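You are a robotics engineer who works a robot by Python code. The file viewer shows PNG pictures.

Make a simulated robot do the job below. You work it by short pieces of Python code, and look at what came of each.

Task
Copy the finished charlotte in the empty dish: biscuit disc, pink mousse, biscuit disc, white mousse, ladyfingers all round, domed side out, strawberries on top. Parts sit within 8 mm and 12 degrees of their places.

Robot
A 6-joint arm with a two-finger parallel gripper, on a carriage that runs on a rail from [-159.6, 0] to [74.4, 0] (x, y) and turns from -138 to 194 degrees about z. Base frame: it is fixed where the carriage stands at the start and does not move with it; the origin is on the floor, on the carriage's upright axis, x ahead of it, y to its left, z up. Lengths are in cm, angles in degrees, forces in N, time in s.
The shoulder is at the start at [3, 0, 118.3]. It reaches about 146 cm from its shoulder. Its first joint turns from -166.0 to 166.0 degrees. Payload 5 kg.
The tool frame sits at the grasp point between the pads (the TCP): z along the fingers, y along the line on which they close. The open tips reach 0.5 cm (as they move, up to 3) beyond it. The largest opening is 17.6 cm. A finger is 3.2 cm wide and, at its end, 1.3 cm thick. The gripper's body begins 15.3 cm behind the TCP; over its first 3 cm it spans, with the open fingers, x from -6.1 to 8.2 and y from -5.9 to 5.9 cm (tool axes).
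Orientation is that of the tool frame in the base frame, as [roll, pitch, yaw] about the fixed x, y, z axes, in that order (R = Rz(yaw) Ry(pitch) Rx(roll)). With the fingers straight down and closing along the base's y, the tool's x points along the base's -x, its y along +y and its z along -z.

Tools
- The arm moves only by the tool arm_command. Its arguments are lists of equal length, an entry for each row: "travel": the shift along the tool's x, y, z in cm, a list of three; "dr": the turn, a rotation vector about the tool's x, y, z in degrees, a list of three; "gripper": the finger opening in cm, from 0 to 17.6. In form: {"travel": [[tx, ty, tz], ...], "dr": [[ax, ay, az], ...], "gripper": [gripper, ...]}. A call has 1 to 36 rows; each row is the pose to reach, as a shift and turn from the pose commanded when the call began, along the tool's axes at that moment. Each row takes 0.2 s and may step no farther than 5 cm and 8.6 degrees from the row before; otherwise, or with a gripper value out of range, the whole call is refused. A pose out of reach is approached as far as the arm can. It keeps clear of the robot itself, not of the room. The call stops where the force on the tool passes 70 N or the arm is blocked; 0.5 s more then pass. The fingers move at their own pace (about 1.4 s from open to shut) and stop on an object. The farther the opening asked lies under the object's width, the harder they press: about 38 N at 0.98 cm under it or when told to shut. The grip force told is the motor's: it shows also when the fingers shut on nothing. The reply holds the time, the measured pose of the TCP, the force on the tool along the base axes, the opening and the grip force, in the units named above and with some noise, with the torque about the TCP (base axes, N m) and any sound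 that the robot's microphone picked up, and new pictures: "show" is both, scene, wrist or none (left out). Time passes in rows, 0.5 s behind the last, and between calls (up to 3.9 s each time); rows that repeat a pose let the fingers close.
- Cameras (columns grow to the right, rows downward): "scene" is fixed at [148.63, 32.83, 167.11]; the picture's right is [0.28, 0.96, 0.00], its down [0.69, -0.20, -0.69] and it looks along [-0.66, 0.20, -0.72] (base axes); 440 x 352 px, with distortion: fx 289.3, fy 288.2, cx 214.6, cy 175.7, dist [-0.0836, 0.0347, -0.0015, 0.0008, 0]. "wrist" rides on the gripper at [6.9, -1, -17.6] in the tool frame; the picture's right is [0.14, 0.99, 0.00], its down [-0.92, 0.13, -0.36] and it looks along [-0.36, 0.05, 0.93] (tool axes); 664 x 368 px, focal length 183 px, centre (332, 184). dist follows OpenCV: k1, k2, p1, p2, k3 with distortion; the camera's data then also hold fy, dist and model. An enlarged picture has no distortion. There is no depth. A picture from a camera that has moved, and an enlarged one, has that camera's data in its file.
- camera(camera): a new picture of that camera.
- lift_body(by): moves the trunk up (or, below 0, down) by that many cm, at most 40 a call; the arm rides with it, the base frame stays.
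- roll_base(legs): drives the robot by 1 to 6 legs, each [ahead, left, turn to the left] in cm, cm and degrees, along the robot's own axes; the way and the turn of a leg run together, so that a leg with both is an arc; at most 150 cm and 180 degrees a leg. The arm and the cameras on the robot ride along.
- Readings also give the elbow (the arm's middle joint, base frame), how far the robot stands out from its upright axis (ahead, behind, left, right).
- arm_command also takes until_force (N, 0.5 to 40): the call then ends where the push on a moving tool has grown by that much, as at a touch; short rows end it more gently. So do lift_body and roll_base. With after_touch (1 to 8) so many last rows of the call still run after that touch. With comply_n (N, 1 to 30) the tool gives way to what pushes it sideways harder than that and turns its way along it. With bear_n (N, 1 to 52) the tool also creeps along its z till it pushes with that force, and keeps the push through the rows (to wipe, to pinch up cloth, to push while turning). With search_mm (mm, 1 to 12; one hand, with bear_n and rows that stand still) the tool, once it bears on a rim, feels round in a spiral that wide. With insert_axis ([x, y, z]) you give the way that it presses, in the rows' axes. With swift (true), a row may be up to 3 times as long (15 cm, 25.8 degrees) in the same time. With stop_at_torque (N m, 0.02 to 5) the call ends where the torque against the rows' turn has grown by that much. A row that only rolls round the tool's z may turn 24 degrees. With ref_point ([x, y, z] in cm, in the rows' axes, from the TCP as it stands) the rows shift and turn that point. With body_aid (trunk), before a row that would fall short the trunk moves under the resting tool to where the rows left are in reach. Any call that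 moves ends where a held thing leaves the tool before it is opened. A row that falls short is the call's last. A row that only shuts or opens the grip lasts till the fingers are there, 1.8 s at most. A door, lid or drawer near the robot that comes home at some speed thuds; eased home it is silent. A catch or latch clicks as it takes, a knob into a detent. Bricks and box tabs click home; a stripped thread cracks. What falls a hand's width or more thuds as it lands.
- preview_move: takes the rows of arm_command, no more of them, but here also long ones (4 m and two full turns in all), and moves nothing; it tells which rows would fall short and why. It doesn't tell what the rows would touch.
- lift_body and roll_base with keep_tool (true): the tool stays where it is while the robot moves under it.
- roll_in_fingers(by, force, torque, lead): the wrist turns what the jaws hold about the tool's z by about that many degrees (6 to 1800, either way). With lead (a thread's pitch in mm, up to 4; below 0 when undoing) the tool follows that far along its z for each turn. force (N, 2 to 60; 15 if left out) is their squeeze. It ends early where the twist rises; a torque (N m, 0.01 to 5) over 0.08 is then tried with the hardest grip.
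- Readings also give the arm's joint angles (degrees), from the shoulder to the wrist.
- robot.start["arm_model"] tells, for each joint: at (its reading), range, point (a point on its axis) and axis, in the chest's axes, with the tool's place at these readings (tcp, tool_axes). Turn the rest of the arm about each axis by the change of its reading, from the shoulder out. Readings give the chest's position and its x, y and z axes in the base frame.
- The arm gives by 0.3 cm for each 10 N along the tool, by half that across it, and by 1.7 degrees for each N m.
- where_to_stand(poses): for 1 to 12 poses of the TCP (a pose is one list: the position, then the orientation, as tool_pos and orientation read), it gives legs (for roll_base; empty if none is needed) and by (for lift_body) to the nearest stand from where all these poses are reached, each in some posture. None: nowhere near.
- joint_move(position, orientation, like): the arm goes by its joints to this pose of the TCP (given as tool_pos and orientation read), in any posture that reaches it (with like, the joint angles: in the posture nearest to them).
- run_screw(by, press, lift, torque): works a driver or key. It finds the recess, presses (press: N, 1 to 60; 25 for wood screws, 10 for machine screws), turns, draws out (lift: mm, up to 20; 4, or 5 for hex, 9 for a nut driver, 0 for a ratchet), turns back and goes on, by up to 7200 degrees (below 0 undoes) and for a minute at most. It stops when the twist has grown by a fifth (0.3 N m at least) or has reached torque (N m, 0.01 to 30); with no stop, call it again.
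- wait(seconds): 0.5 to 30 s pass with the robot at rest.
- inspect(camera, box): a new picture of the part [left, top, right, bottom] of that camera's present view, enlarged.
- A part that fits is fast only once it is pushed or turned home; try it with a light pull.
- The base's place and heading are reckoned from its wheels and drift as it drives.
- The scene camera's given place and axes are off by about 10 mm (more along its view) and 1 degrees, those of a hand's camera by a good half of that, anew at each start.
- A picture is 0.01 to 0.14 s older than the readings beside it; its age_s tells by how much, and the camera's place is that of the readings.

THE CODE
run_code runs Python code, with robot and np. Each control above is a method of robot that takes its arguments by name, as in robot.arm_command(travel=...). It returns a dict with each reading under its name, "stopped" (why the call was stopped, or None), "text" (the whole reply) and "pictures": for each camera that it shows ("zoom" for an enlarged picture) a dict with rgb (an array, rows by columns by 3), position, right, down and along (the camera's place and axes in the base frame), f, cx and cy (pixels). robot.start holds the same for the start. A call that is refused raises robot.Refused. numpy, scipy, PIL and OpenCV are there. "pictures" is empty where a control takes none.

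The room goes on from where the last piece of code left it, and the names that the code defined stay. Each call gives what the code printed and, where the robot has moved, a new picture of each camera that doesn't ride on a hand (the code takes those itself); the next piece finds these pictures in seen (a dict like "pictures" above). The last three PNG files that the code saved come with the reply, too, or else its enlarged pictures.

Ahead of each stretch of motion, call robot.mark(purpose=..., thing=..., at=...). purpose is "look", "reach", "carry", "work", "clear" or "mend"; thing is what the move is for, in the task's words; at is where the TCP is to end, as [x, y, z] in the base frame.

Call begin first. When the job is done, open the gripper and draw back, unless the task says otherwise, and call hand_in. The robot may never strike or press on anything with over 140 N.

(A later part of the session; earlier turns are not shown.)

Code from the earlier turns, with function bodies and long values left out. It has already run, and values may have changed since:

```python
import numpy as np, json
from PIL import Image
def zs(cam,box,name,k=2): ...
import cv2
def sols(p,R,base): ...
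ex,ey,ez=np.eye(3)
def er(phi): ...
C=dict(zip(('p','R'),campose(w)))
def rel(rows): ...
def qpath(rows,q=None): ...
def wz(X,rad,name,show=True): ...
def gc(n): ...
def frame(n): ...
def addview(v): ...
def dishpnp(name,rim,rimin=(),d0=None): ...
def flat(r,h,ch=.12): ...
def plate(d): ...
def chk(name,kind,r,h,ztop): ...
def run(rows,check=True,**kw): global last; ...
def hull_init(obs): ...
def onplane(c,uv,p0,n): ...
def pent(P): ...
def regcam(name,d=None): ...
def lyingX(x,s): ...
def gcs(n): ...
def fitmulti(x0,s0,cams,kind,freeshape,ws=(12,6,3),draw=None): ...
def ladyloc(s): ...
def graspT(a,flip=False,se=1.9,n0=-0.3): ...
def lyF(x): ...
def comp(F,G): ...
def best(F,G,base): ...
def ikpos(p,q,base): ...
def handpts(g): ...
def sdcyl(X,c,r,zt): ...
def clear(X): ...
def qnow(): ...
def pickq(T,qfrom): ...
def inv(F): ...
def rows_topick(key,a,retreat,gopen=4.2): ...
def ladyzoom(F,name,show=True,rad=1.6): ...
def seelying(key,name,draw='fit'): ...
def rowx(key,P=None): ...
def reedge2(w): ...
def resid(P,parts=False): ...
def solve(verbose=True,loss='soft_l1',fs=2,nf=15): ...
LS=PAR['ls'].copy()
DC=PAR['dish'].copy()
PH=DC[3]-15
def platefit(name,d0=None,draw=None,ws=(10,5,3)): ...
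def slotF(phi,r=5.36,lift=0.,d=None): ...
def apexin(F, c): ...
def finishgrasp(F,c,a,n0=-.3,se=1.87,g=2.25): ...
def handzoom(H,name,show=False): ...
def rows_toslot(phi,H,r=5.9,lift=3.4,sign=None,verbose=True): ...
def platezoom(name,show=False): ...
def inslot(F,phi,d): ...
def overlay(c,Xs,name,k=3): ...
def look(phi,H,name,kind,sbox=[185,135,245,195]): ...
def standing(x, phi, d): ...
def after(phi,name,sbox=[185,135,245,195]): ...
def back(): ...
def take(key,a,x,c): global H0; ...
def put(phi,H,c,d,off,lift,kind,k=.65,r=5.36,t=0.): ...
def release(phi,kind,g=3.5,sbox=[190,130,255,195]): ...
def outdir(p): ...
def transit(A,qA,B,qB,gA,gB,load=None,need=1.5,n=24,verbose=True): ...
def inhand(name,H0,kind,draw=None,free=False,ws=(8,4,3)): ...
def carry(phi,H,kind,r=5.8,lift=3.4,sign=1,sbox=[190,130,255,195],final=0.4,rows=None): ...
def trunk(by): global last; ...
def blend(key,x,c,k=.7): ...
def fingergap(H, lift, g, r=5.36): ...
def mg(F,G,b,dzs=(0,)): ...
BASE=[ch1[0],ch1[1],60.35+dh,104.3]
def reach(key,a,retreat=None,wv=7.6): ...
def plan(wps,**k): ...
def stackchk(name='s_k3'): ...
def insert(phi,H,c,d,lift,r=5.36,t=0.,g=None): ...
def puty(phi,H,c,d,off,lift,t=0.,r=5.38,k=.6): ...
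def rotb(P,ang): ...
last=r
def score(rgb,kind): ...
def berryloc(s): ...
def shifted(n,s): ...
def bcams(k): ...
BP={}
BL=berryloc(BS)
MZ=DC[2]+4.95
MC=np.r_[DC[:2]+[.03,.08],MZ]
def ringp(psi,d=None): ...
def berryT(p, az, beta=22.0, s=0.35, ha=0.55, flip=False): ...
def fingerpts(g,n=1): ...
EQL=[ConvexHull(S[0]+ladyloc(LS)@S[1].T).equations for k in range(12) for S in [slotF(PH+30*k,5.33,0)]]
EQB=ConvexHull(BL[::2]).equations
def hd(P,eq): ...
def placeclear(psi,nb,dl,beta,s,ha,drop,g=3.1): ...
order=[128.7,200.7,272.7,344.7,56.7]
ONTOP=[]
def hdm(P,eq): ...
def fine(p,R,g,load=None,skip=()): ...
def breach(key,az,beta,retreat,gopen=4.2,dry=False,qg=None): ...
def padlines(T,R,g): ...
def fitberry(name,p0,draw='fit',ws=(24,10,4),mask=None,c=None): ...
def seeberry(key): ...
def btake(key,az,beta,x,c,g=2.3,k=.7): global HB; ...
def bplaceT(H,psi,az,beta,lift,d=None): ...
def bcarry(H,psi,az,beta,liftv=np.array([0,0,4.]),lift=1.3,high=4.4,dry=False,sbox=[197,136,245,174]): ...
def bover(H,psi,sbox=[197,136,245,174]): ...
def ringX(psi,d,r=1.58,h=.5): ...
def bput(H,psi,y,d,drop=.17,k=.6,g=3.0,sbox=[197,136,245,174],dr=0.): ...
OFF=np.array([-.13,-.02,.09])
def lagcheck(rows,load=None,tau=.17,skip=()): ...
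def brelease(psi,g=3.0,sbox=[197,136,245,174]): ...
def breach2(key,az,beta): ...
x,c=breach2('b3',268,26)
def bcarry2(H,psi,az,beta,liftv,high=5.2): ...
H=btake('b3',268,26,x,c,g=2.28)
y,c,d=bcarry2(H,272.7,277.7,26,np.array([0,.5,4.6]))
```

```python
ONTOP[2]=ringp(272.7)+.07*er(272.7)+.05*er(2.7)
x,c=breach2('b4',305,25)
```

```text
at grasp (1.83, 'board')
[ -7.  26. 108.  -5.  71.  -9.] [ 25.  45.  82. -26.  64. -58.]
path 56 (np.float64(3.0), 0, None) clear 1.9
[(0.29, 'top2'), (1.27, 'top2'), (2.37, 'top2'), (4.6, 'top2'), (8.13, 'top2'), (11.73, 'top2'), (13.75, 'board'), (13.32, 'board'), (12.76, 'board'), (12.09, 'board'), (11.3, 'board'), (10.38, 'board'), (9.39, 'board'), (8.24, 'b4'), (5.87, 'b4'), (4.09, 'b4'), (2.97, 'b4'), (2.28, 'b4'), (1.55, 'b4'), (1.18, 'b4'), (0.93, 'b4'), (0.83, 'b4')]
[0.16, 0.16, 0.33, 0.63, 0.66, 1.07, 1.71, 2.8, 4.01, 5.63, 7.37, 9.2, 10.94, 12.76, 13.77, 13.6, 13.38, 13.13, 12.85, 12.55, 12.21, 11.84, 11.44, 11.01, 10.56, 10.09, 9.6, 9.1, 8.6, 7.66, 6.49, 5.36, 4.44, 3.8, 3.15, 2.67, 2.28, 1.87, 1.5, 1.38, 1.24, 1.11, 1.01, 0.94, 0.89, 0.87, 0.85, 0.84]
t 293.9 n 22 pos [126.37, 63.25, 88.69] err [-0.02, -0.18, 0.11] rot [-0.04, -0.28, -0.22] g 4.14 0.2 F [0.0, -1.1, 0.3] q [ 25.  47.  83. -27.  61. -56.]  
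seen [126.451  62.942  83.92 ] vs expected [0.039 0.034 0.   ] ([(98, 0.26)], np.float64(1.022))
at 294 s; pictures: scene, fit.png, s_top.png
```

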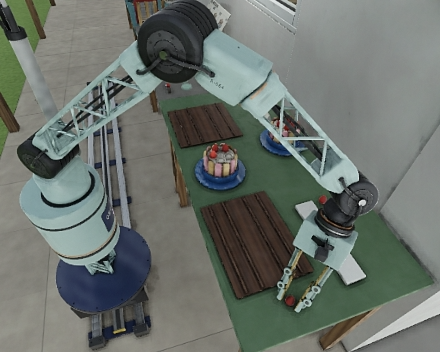

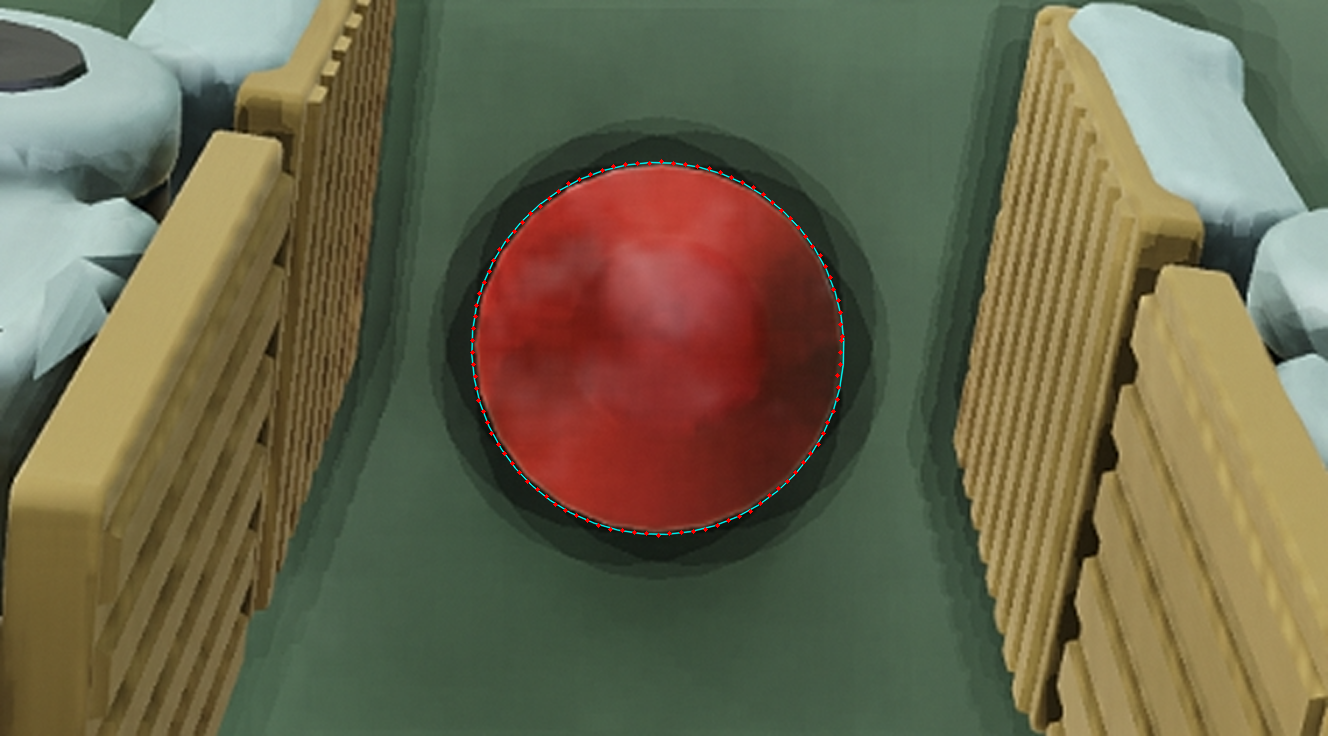

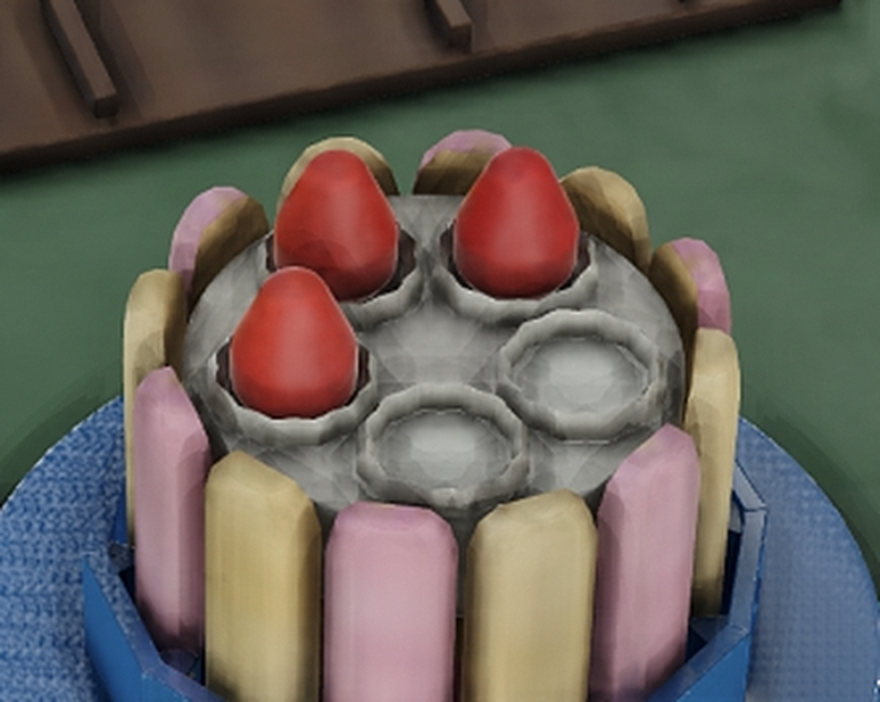

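```python
H=btake('b4',305,25,x,c,g=2.28)
assert 2.48<last['grip_width']<2.66 and last['finger_force']>4
y,c,d=bcarry2(H,344.7,350.7,25,np.array([0,0,4.8]))
```

```text
move [ 0.039  0.034 -1.025] nominal [ 0.   0.  -0.9]
t 295.4 n 4 pos [126.55, 63.36, 87.86] err [0.07, -0.16, 0.12] rot [0.06, -0.18, -0.22] g 2.55 8.2 F [-0.1, -0.3, -0.7] q [ 25.  47.  83. -27.  61. -55.]  
berry [126.539  63.008  83.92 ] ([(96, 0.39)], np.float64(1.016)) apex s 0.31 t -0.04 h 0.52
[ 25.  45.  82. -26.  64. -58.] [-16.  18. 120. -31.  52. -54.]
path 53 (np.float64(0.0), 0, 0) clear 1.5
[(2.47, 'board'), (2.88, 'board'), (5.08, 'board'), (6.33, 'board'), (7.3, 'board'), (8.13, 'board'), (8.89, 'board'), (9.6, 'board'), (10.26, 'board'), (10.89, 'board'), (11.49, 'board'), (9.93, 'lady'), (10.54, 'top2'), (8.5, 'top2'), (6.23, 'top2'), (4.35, 'top2'), (2.94, 'top2'), (1.74, 'top2'), (1.27, 'top2'), (0.98, 'top2'), (0.87, 'top2')]
[2.37, 2.42, 2.51, 2.65, 2.66, 3.42, 4.38, 5.18, 5.86, 6.45, 6.97, 7.45, 7.89, 8.3, 8.69, 9.06, 9.41, 9.76, 10.09, 10.42, 10.73, 11.04, 11.34, 11.63, 10.88, 9.52, 11.32, 9.95, 9.06, 7.99, 6.87, 5.82, 4.86, 3.98, 3.31, 2.65, 2.15, 1.78, 1.46, 1.28, 1.13, 1.02, 0.95, 0.91, 0.89, 0.88]
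t 299.9 n 21 pos [74.47, 59.64, 98.07] err [0.01, 0.01, 0.04] rot [-0.11, -0.18, -0.02] g 2.55 8.0 F [0.4, 0.6, -0.5] q [-16.  21. 122. -34.  48. -51.]  
dish [71.636 60.372 88.056] [(131, 0.03)] off [-0.144 -0.056 -0.029]
slip [ 0.018 -0.013  0.   ] ([(60, 0.37)], np.float64(0.98))
from ring: r 0.03 t -0.05 z 1.25 (plate z 0.07)
at 300 s; pictures: scene, fit.png, s_q3.png, fit2.png
```

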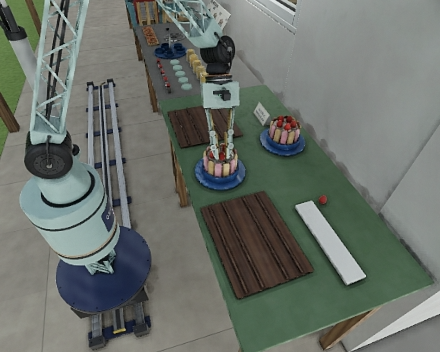

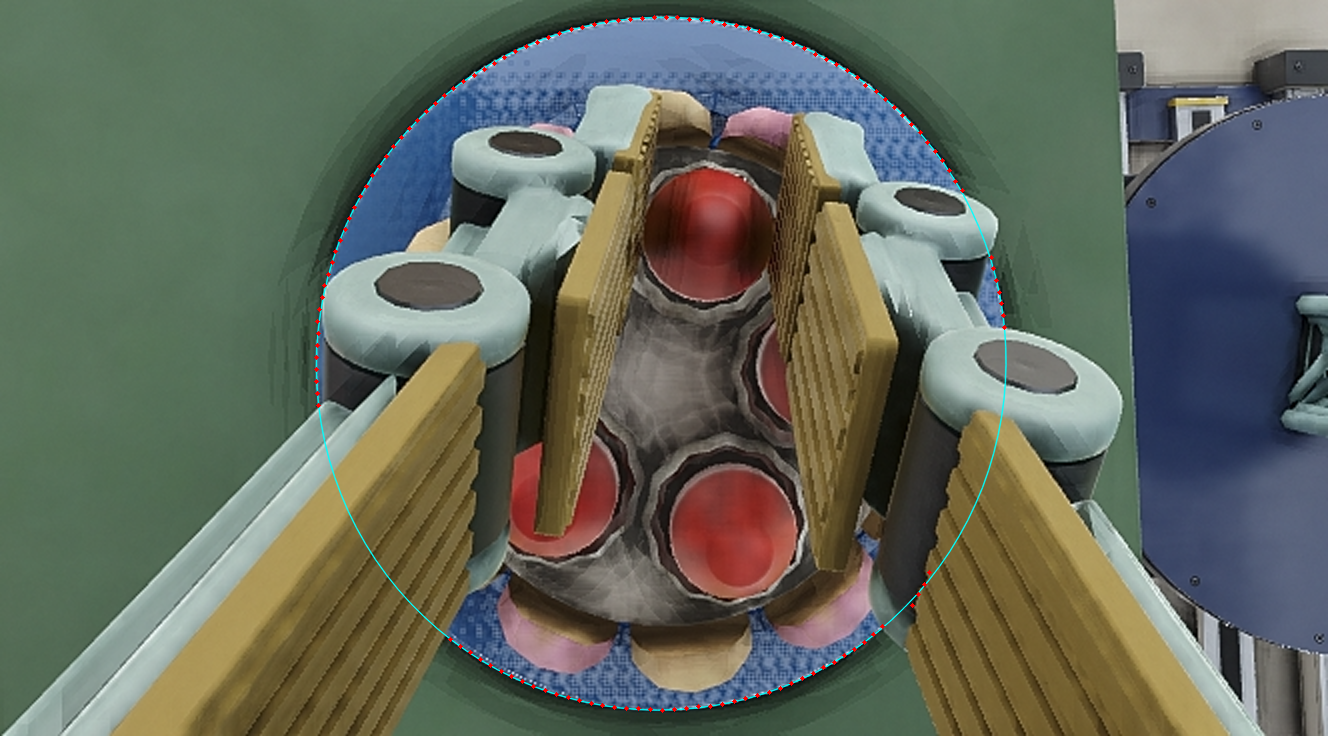

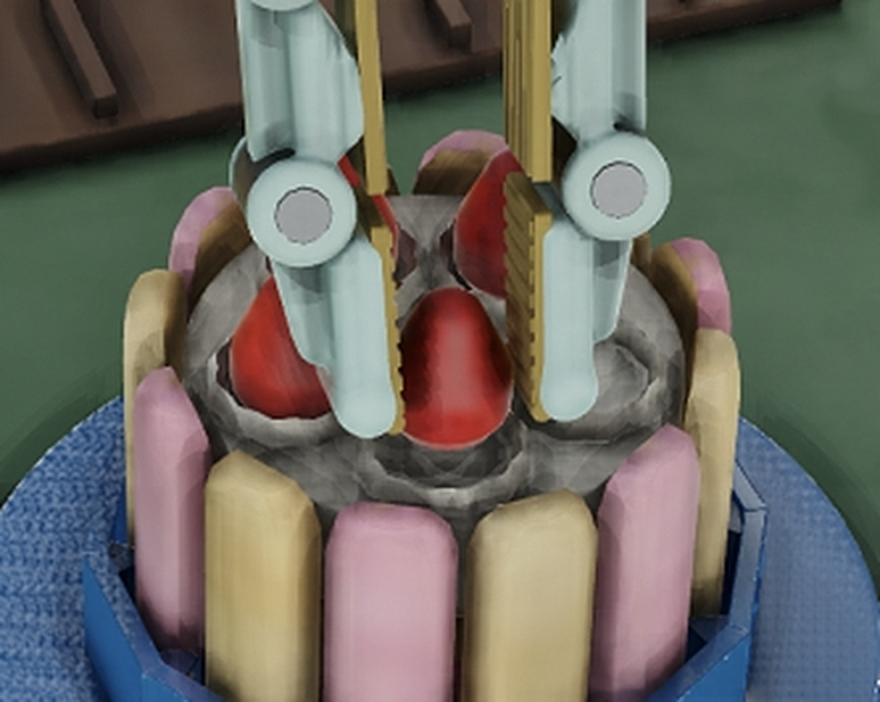

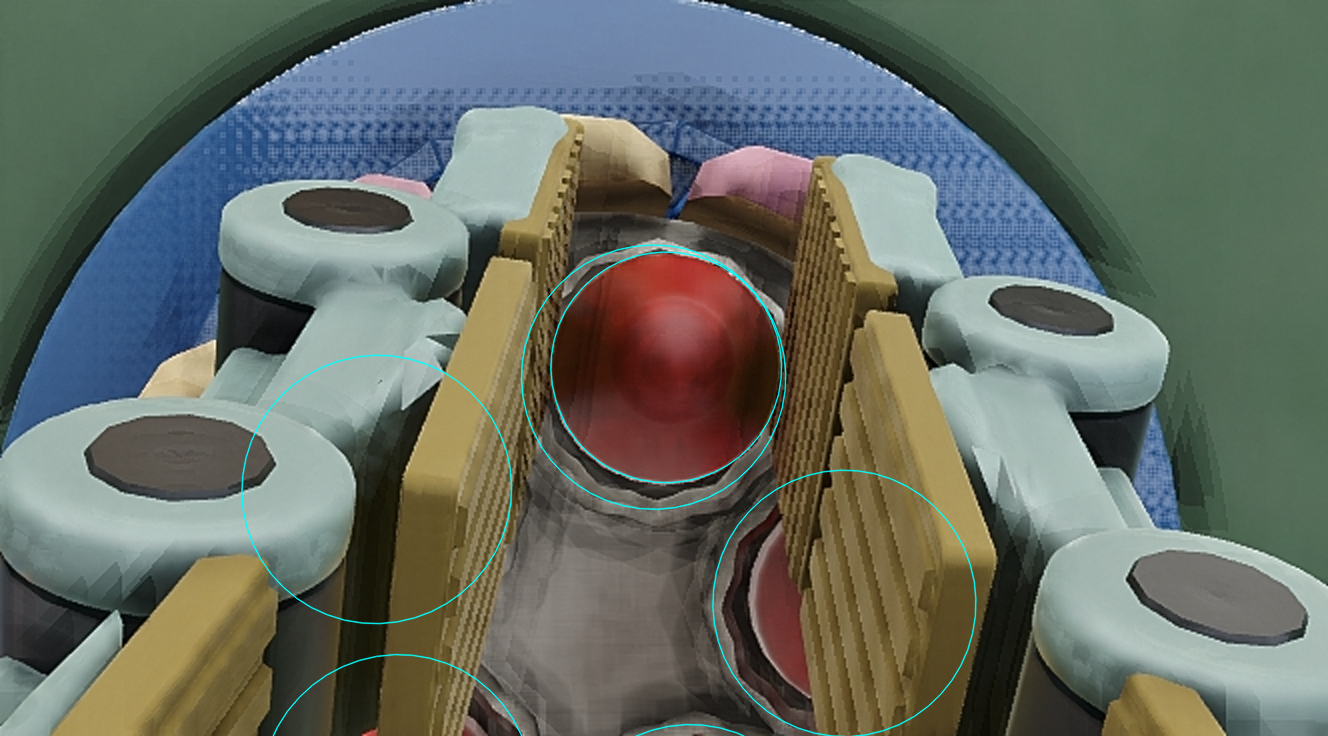

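```python
bput(H,344.7,y,d,dr=.03,k=.6,drop=.22)
```

```text
t 301.1 n 4 pos [74.32, 59.7, 97.11] err [-0.03, -0.04, 0.21] rot [-0.15, -0.15, 0.06] g 2.55 7.8 F [0.0, 0.2, 0.2] q [-16.  22. 123. -34.  47. -50.]  
from ring: r -0.10 t -0.01 z 0.39 (plate z 0.12)
t 301.6 n 1 pos [74.33, 59.69, 97.13] err [-0.02, -0.04, 0.22] rot [-0.15, -0.15, 0.06] g 3.01 0.0 F [0.0, -0.4, 0.5] q [-16.  22. 123. -34.  47. -50.]  
off [-0.235 -0.046  0.099]
at 302 s; pictures: scene, fit2.png, s_q5.png
```

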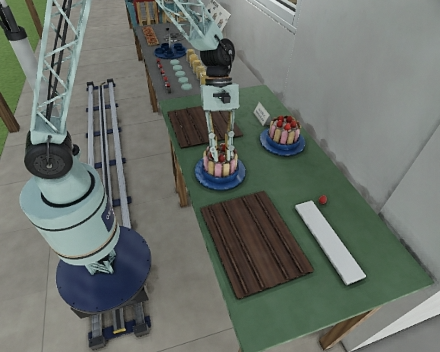

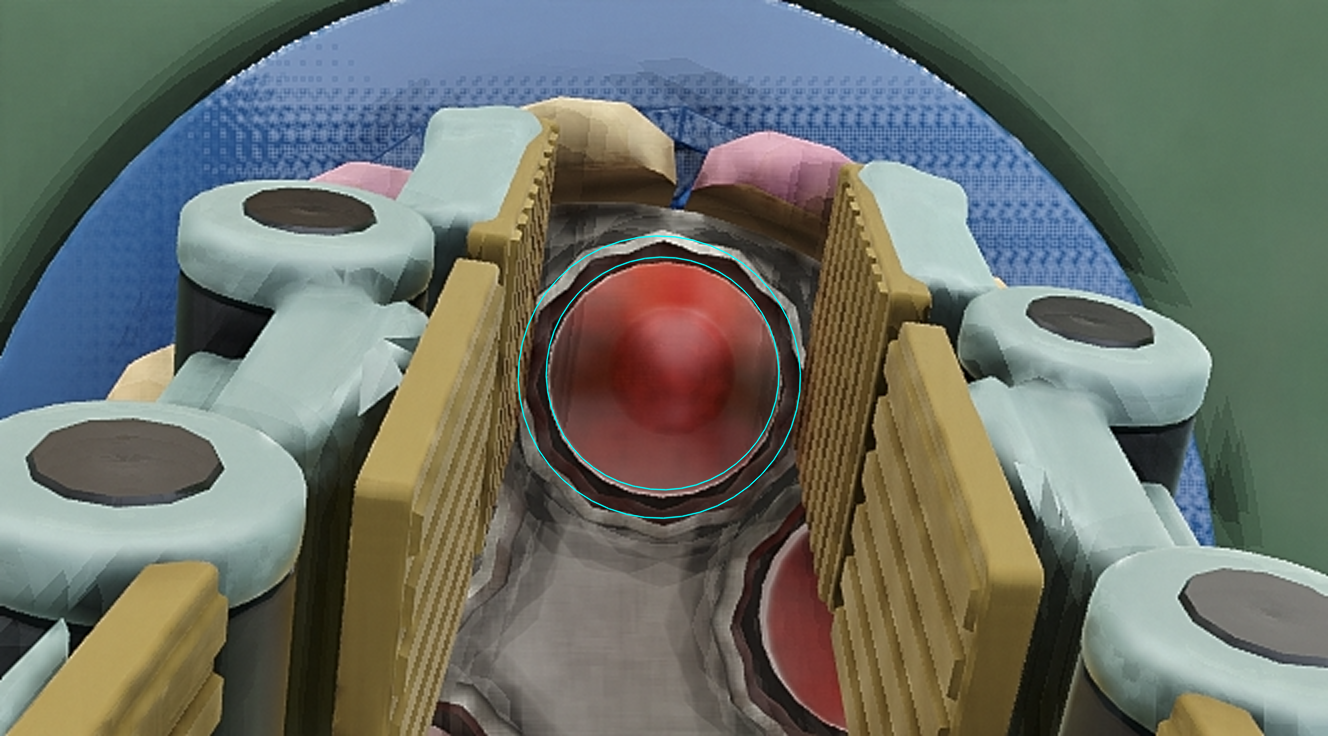

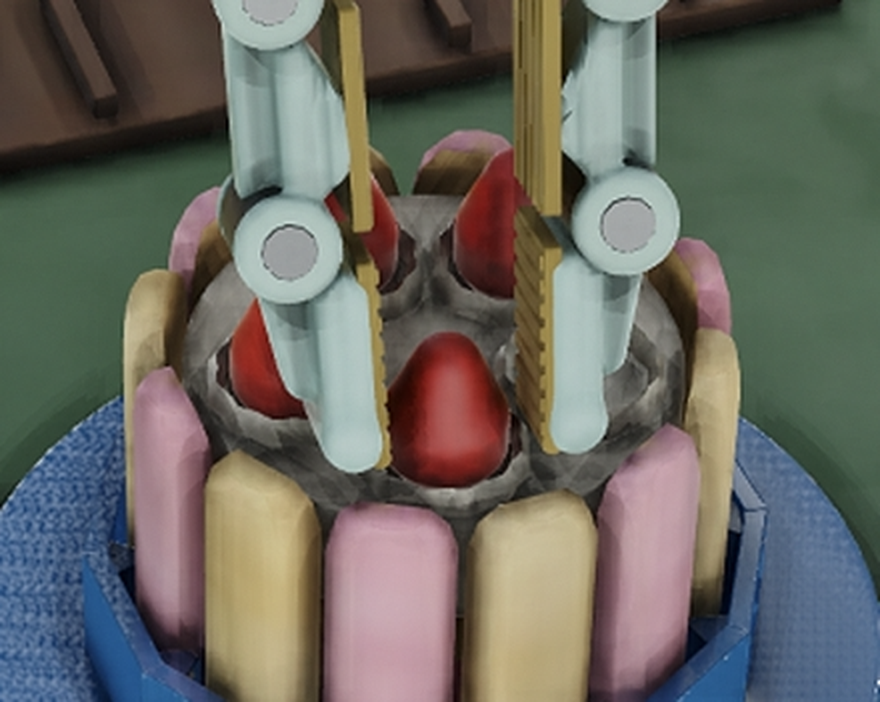

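```python
ONTOP[3]=ringp(344.7)-.06*er(344.7)
for az in (10,25,40):
    T=berryT(BP['b2'],az,22);print(az,fine(T[0],T[1],4.2,skip=['b2']),[q.round().tolist() for q in sols(*T,BASE) if q[4]>0])
for be in (20,22,24):
    T=berryT(ringp(56.7)+ez*.25+er(56.7)*.05,56.7,be,.32,.53);P=T[0]+fingerpts(3.0)@T[1].T
    print(be,[round(hd(P-b,EQB),2) for b in ONTOP],round(min(hd(P,e) for e in EQL),2))
```

```text
10 (0.01, 'strip') [[2.0, 46.0, 85.0, -30.0, 44.0, -92.0]]
25 (0.11, 'strip') [[3.0, 44.0, 89.0, -30.0, 36.0, -106.0]]
40 (0.4, 'strip') [[4.0, 43.0, 93.0, -26.0, 29.0, -124.0]]
20 [np.float64(0.39), np.float64(3.7), np.float64(3.6), np.float64(0.39)] 0.24
22 [np.float64(0.37), np.float64(3.65), np.float64(3.55), np.float64(0.37)] 0.28
24 [np.float64(0.3), np.float64(3.56), np.float64(3.45), np.float64(0.31)] 0.3
at 302 s; pictures: none, as the robot has not moved
```

```python
x,c=breach2('b2',42,22)
```

```text
at grasp (0.46, 'strip')
[-16.  19. 121. -32.  51. -54.] [   5.   40.   92.  -23.   31. -130.]
path 41 (np.float64(3.0), 0, None) clear 2.1
[(0.36, 'top3'), (1.48, 'top3'), (2.86, 'top3'), (5.1, 'top3'), (8.7, 'top3'), (11.95, 'top3'), (12.37, 'strip'), (11.36, 'strip'), (10.19, 'strip'), (8.95, 'strip'), (7.11, 'b2'), (5.26, 'b2'), (3.89, 'b2'), (2.53, 'b2'), (1.61, 'b2'), (1.18, 'strip'), (0.7, 'strip'), (0.62, 'strip')]
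[0.2, 0.22, 0.44, 0.74, 0.86, 1.32, 2.25, 3.31, 4.45, 6.2, 7.92, 9.72, 11.13, 12.85, 12.46, 12.02, 11.52, 10.98, 10.41, 9.82, 9.21, 8.59, 7.74, 6.58, 5.68, 4.9, 4.21, 3.53, 2.86, 2.23, 1.75, 1.53, 1.34, 1.12, 0.8, 0.69, 0.65, 0.65, 0.66, 0.65]
t 305.7 n 18 pos [96.96, 91.64, 88.83] err [0.03, 0.05, 0.09] rot [0.16, 0.05, 0.11] g 4.21 0.1 F [0.0, 0.5, -0.3] q [   4.   42.   93.  -24.   29. -128.]  
seen [97.117 91.503 83.92 ] vs expected [ 0.097 -0.023  0.   ] ([(93, 0.24)], np.float64(1.011))
at 306 s; pictures: scene, fit.png, s_top.png
```

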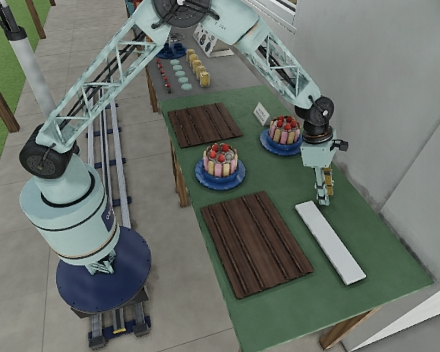

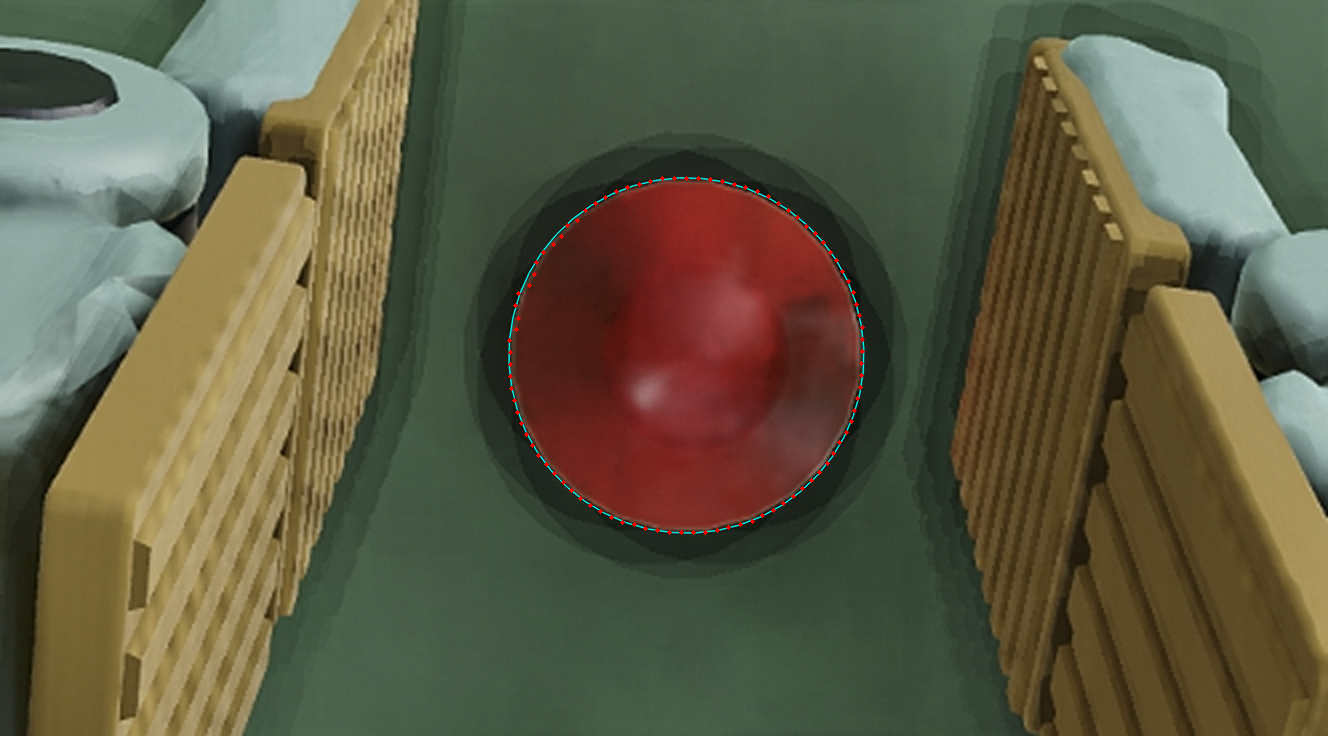

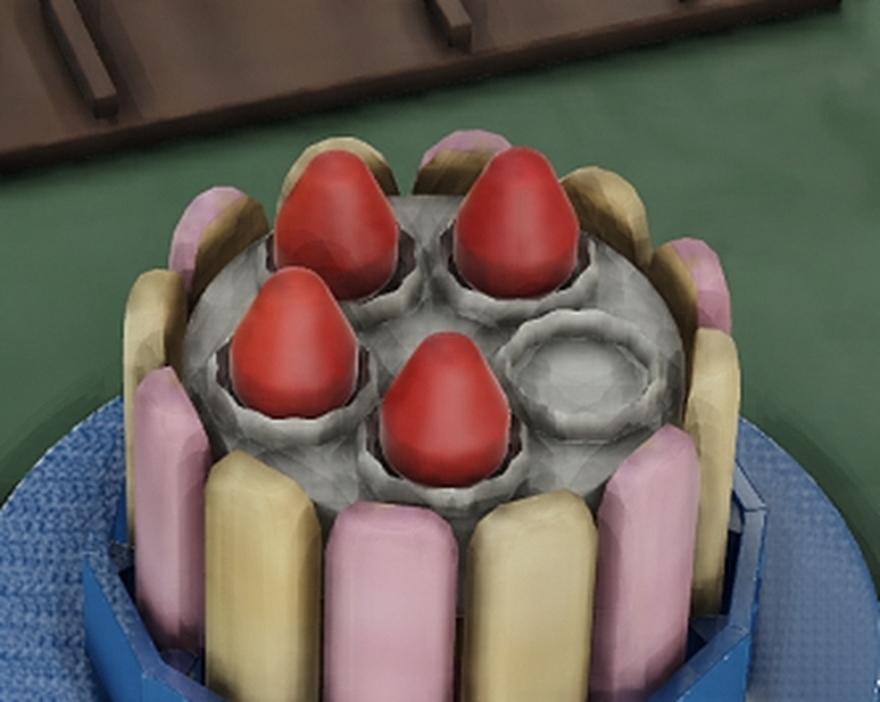

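```python
H=btake('b2',42,22,x,c,g=2.28)
assert 2.48<last['grip_width']<2.66 and last['finger_force']>4
y,c,d=bcarry2(H,56.7,56.7,22,np.array([0,0,4.8]),high=4.8)
```

```text
move [ 0.097 -0.023 -0.871] nominal [ 0.   0.  -0.9]
t 307.4 n 4 pos [97.15, 91.43, 87.9] err [0.11, -0.13, 0.21] rot [0.14, -0.07, 0.19] g 2.57 7.8 F [0.6, -0.1, -0.1] q [   5.   42.   93.  -25.   28. -127.]  
berry [97.201 91.406 83.92 ] ([(93, 0.32)], np.float64(1.018)) apex s 0.42 t -0.03 h 0.63
[   5.   40.   92.  -22.   32. -130.] [ -10.   11.  131.  -32.   22. -120.]
path 38 (np.float64(0.0), 0, None) clear 1.3
[(1.03, 'strip'), (1.98, 'strip'), (4.7, 'strip'), (6.4, 'strip'), (7.73, 'strip'), (8.88, 'strip'), (9.93, 'strip'), (10.85, 'strip'), (9.32, 'lady'), (10.01, 'top3'), (7.62, 'top3'), (5.63, 'top3'), (3.99, 'top3'), (2.77, 'top3'), (1.52, 'top0'), (1.03, 'top0'), (0.78, 'top0'), (0.68, 'top0')]
[0.91, 0.98, 1.08, 1.23, 1.87, 3.0, 4.05, 5.02, 5.86, 6.63, 7.32, 7.96, 8.54, 9.1, 9.64, 10.13, 10.58, 11.01, 10.19, 8.79, 7.3, 9.45, 8.27, 7.14, 6.15, 5.28, 4.43, 3.66, 3.01, 2.44, 1.89, 1.54, 1.27, 1.07, 0.92, 0.82, 0.76, 0.73, 0.71, 0.7]
t 311.5 n 18 pos [73.13, 63.06, 98.38] err [-0.06, 0.16, 0.11] rot [-0.03, 0.06, -0.17] g 2.57 8.3 F [0.8, -0.3, -0.1] q [ -10.   14.  133.  -39.   18. -112.]  
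dish [71.69  60.529 88.041] [(125, 0.03)] off [-0.266 -0.062  0.058]
slip [0.003 0.007 0.   ] ([(64, 0.27)], np.float64(0.982))
from ring: r -0.11 t 0.09 z 1.32 (plate z 0.05)
at 311 s; pictures: scene, fit.png, s_q3.png, fit2.png
```

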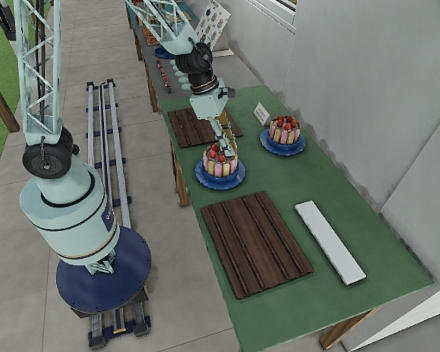

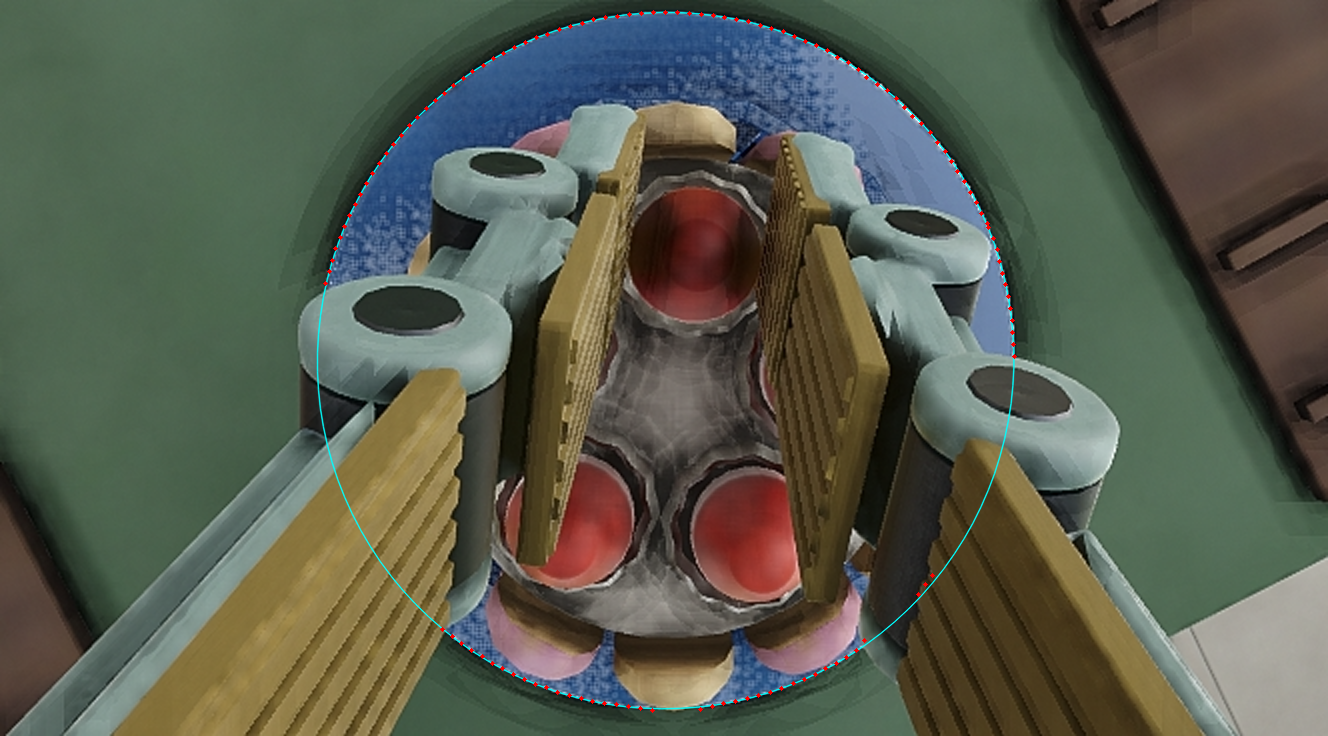

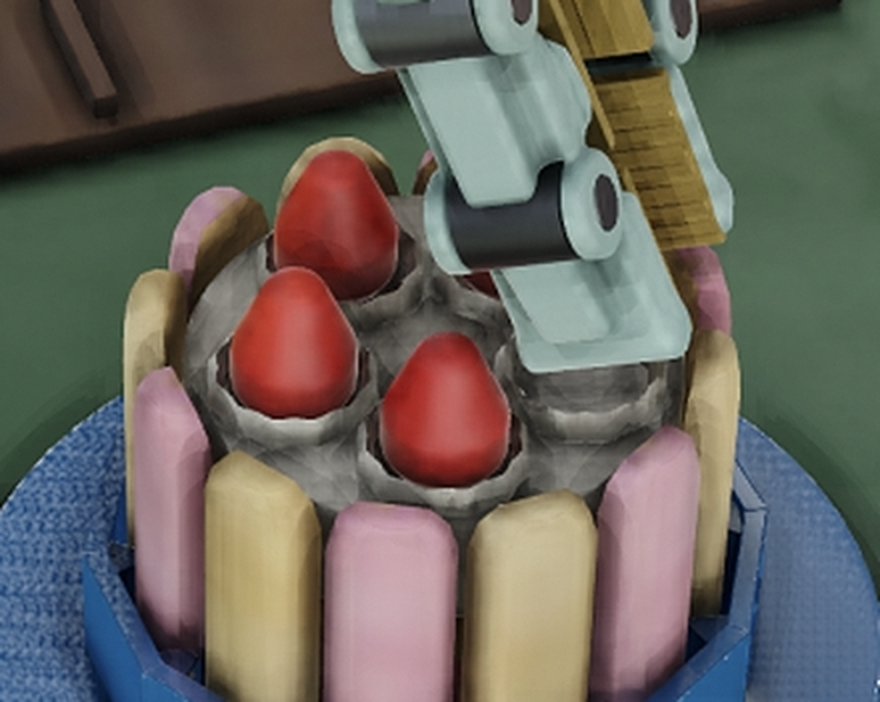

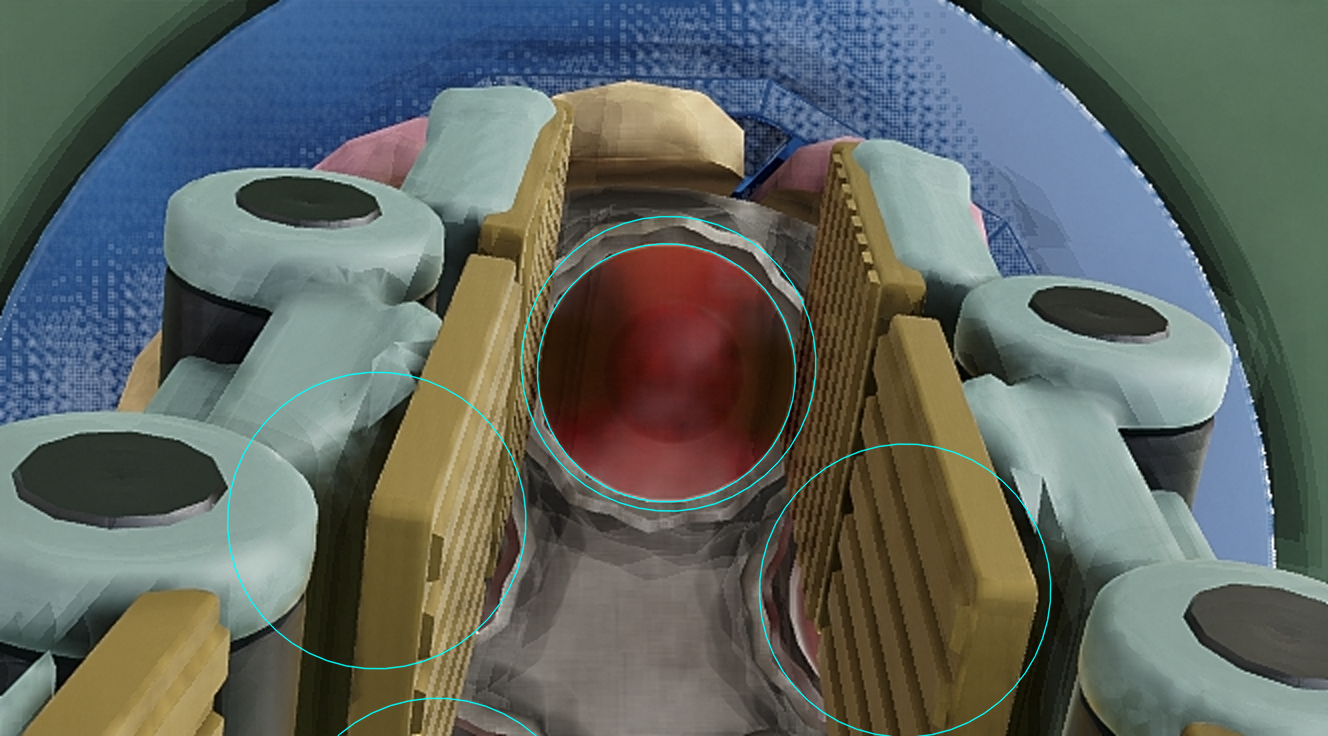

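```python
bput(H,56.7,y,d,dr=-.01,k=.7,drop=.18)
```

```text
t 312.5 n 4 pos [73.49, 63.03, 97.06] err [-0.01, 0.05, 0.17] rot [0.1, 0.1, -0.31] g 2.57 8.0 F [-0.3, 0.2, 0.2] q [ -10.   15.  133.  -42.   17. -109.]  
from ring: r -0.01 t -0.10 z 0.24 (plate z 0.10)
t 313.1 n 1 pos [73.48, 63.03, 97.07] err [-0.02, 0.05, 0.18] rot [0.11, 0.11, -0.31] g 2.99 0.1 F [0.7, 0.0, 0.4] q [ -10.   15.  133.  -42.   17. -109.]  
off [-0.131 -0.133  0.073]
at 313 s; pictures: scene, fit2.png, s_q5.png
```

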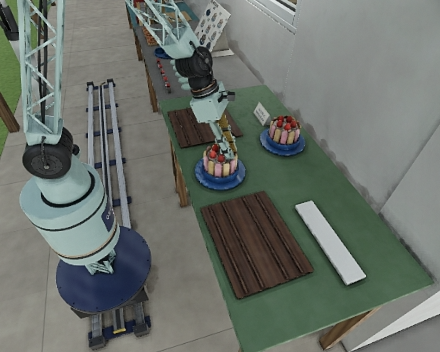

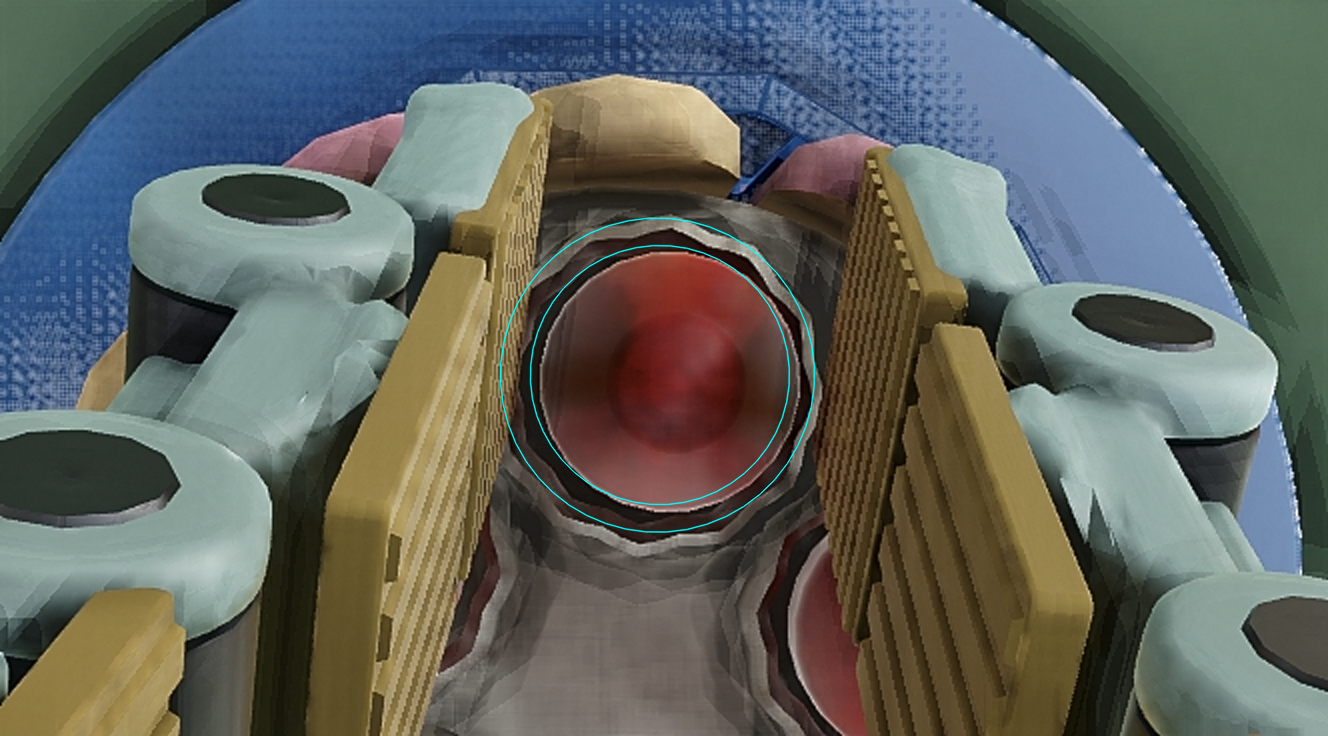

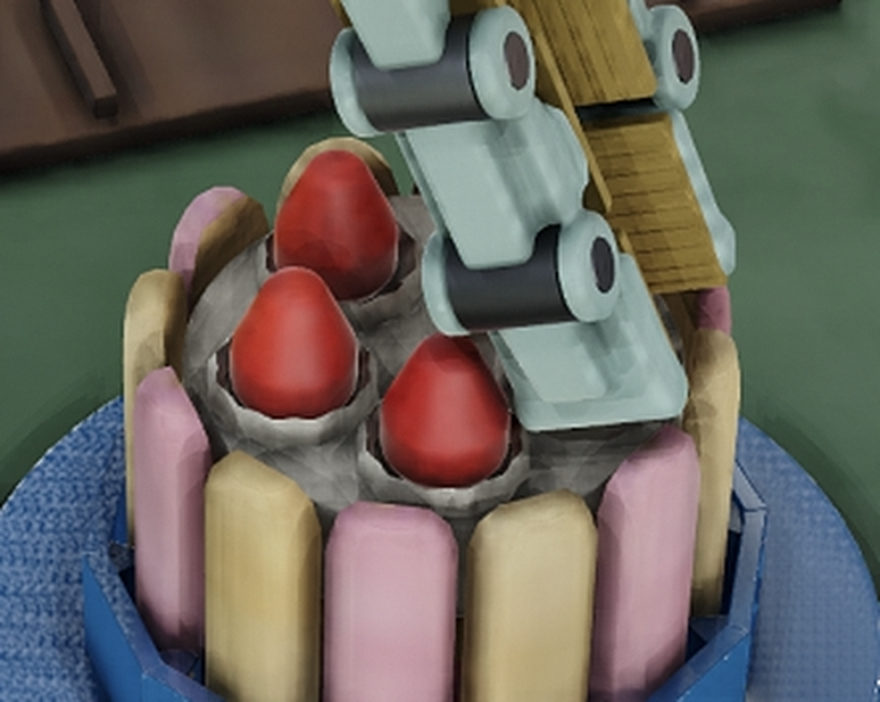

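```python
p0=C['p'].copy();R=C['R']
rows=plan([(p0+[0,0,4.6],R,3.0),(p0+[0,0,7],R,4.5),(p0+[0,0,16],R,11.)],vend=.8,blend=1.5,v=3.2)
lc=[v for v,k in lagcheck(rows)];print(lc);print(qpath(rows).round())
pv=robot.preview_move(**rel(rows))['text'];assert 'every row is in reach' in pv,pv
robot.mark(purpose='clear',thing='strawberry',at=rows[-1][0].round(1).tolist())
run(rows)
zs('scene',[190,130,255,195],'fin_s');zs('scene',[252,102,317,167],'fin_model')
wz(MC[None],7.5,'fin_w',True)
```

```text
[0.13, 0.14, 0.38, 0.72, 1.33, 2.42, 3.59, 4.88, 6.32, 7.74, 9.05, 10.2, 11.29, 12.09, 12.83, 13.26, 13.65, 13.79, 13.92, 13.97]
[[ -10.   15.  133.  -42.   17. -109.]
 [  -9.   14.  133.  -41.   17. -111.]
 [  -9.   13.  132.  -35.   20. -117.]
 [  -9.   10.  130.  -29.   24. -123.]
 [  -9.    8.  128.  -25.   27. -128.]
 [  -9.    6.  126.  -22.   31. -131.]
 [  -9.    5.  124.  -21.   33. -133.]
 [  -9.    5.  123.  -20.   35. -134.]
 [  -9.    4.  123.  -20.   35. -134.]]
t 315.2 n 8 pos [73.21, 63.05, 113.2] err [-0.26, 0.16, 0.13] rot [0.01, 0.17, 0.05] g 11.03 0.1 F [0.2, -0.2, -0.1] q [ -10.    4.  123.  -19.   36. -134.]
at 315 s; pictures: scene, fin_s.png, fin_model.png, fin_w.png
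```

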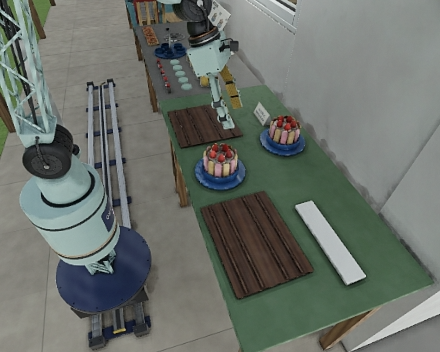

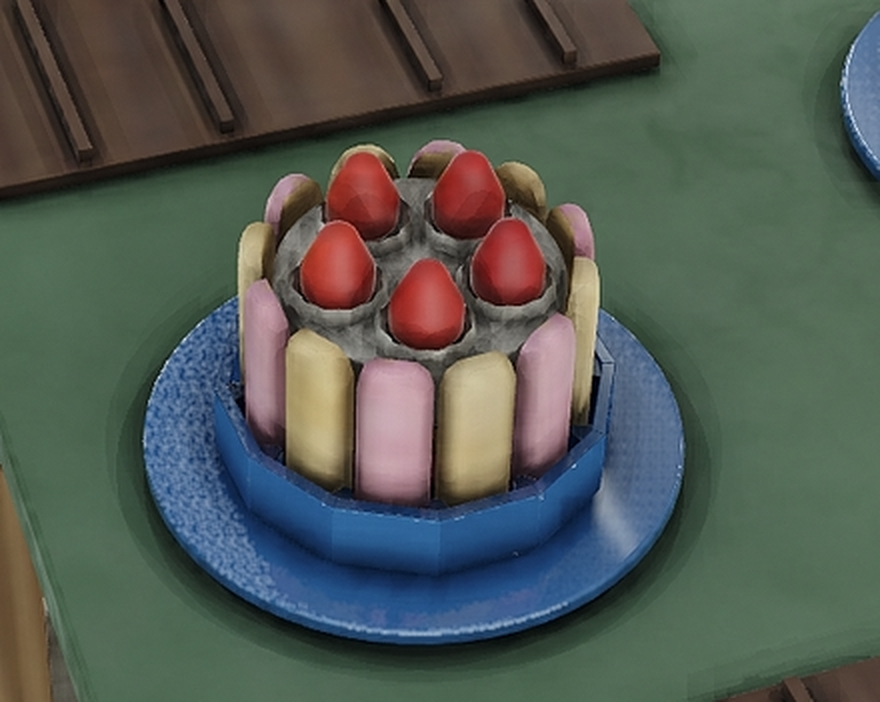

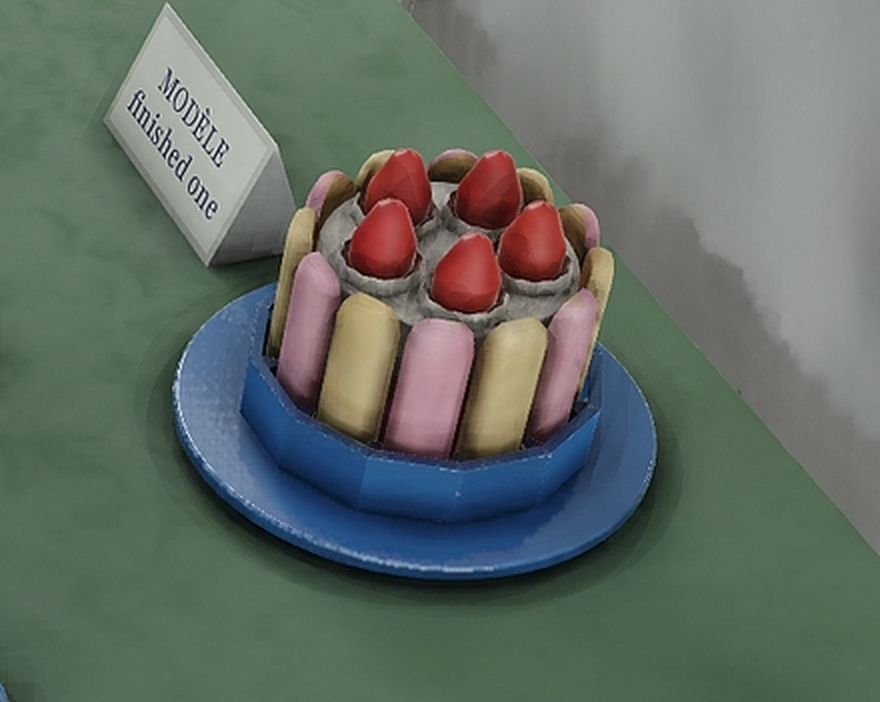

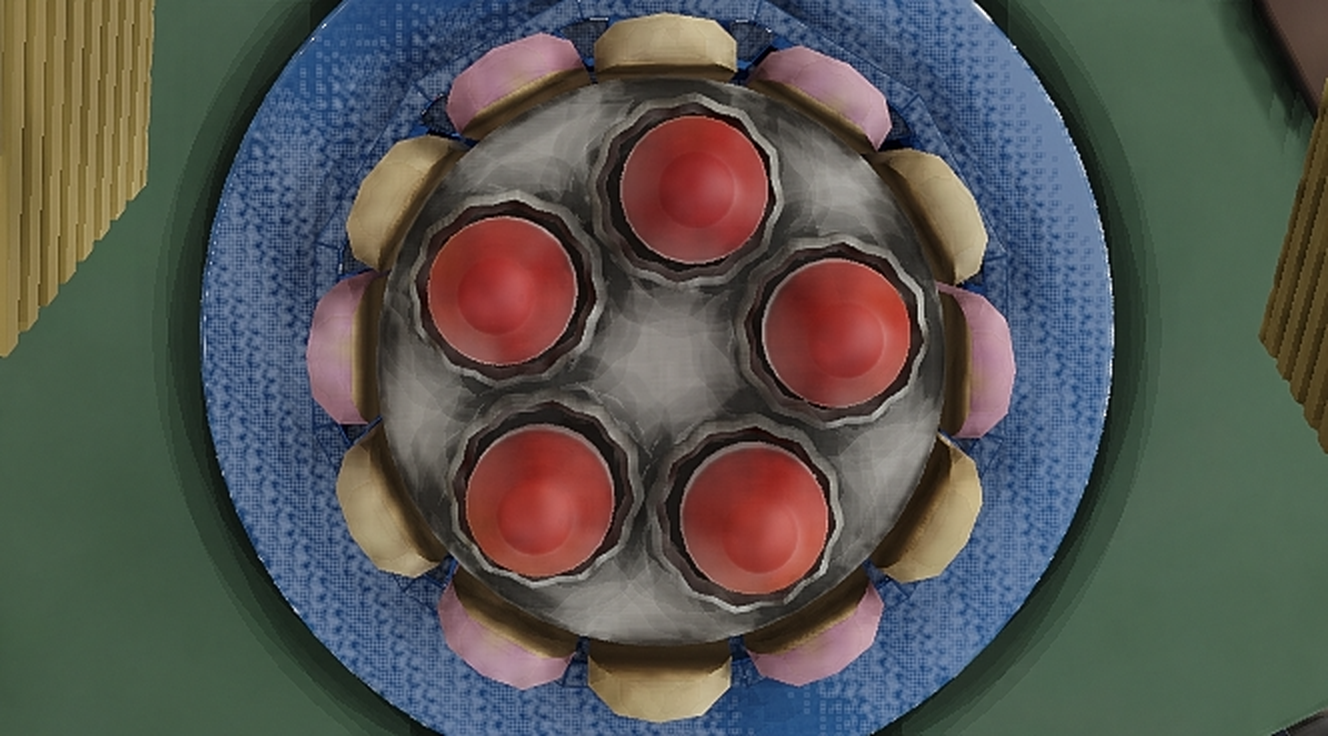

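```python
platezoom('fin_pl');d,info=platefit('fin_pl');print(d,info)
dd=np.r_[d[:2],DC[2]]
L=[S[0]+ladyloc(LS)@S[1].T for k in range(12) for S in [slotF(PH+30*k,5.33,0,dd)]]
overlay(gc('fin_w'),[l[l[:,2]>MZ] for l in L]+[ringp(a,dd)+BL for a in order],'ov',2)
L=[S[0]+ladyloc(LS)@S[1].T for k in (0,1,9,10,11) for S in [slotF(PH+30*k,5.33,0)]]
overlay(gc('fin_s'),L+[ringp(a)+BL for a in order],'ov2',2)
a=robot.start['pictures']['scene']['rgb'];b=robot.camera(camera='scene')['pictures']['scene']['rgb']
Image.fromarray(cv2.resize(np.concatenate([a[70:340,150:440],b[70:340,150:440]],1),None,fx=2.4,fy=2.4,interpolation=cv2.INTER_CUBIC)).save('cmp.png')
```

```text
[71.564 60.547 88.097] [(183, 0.02)]
at 315 s; pictures: ov.png, ov2.png, cmp.png
```

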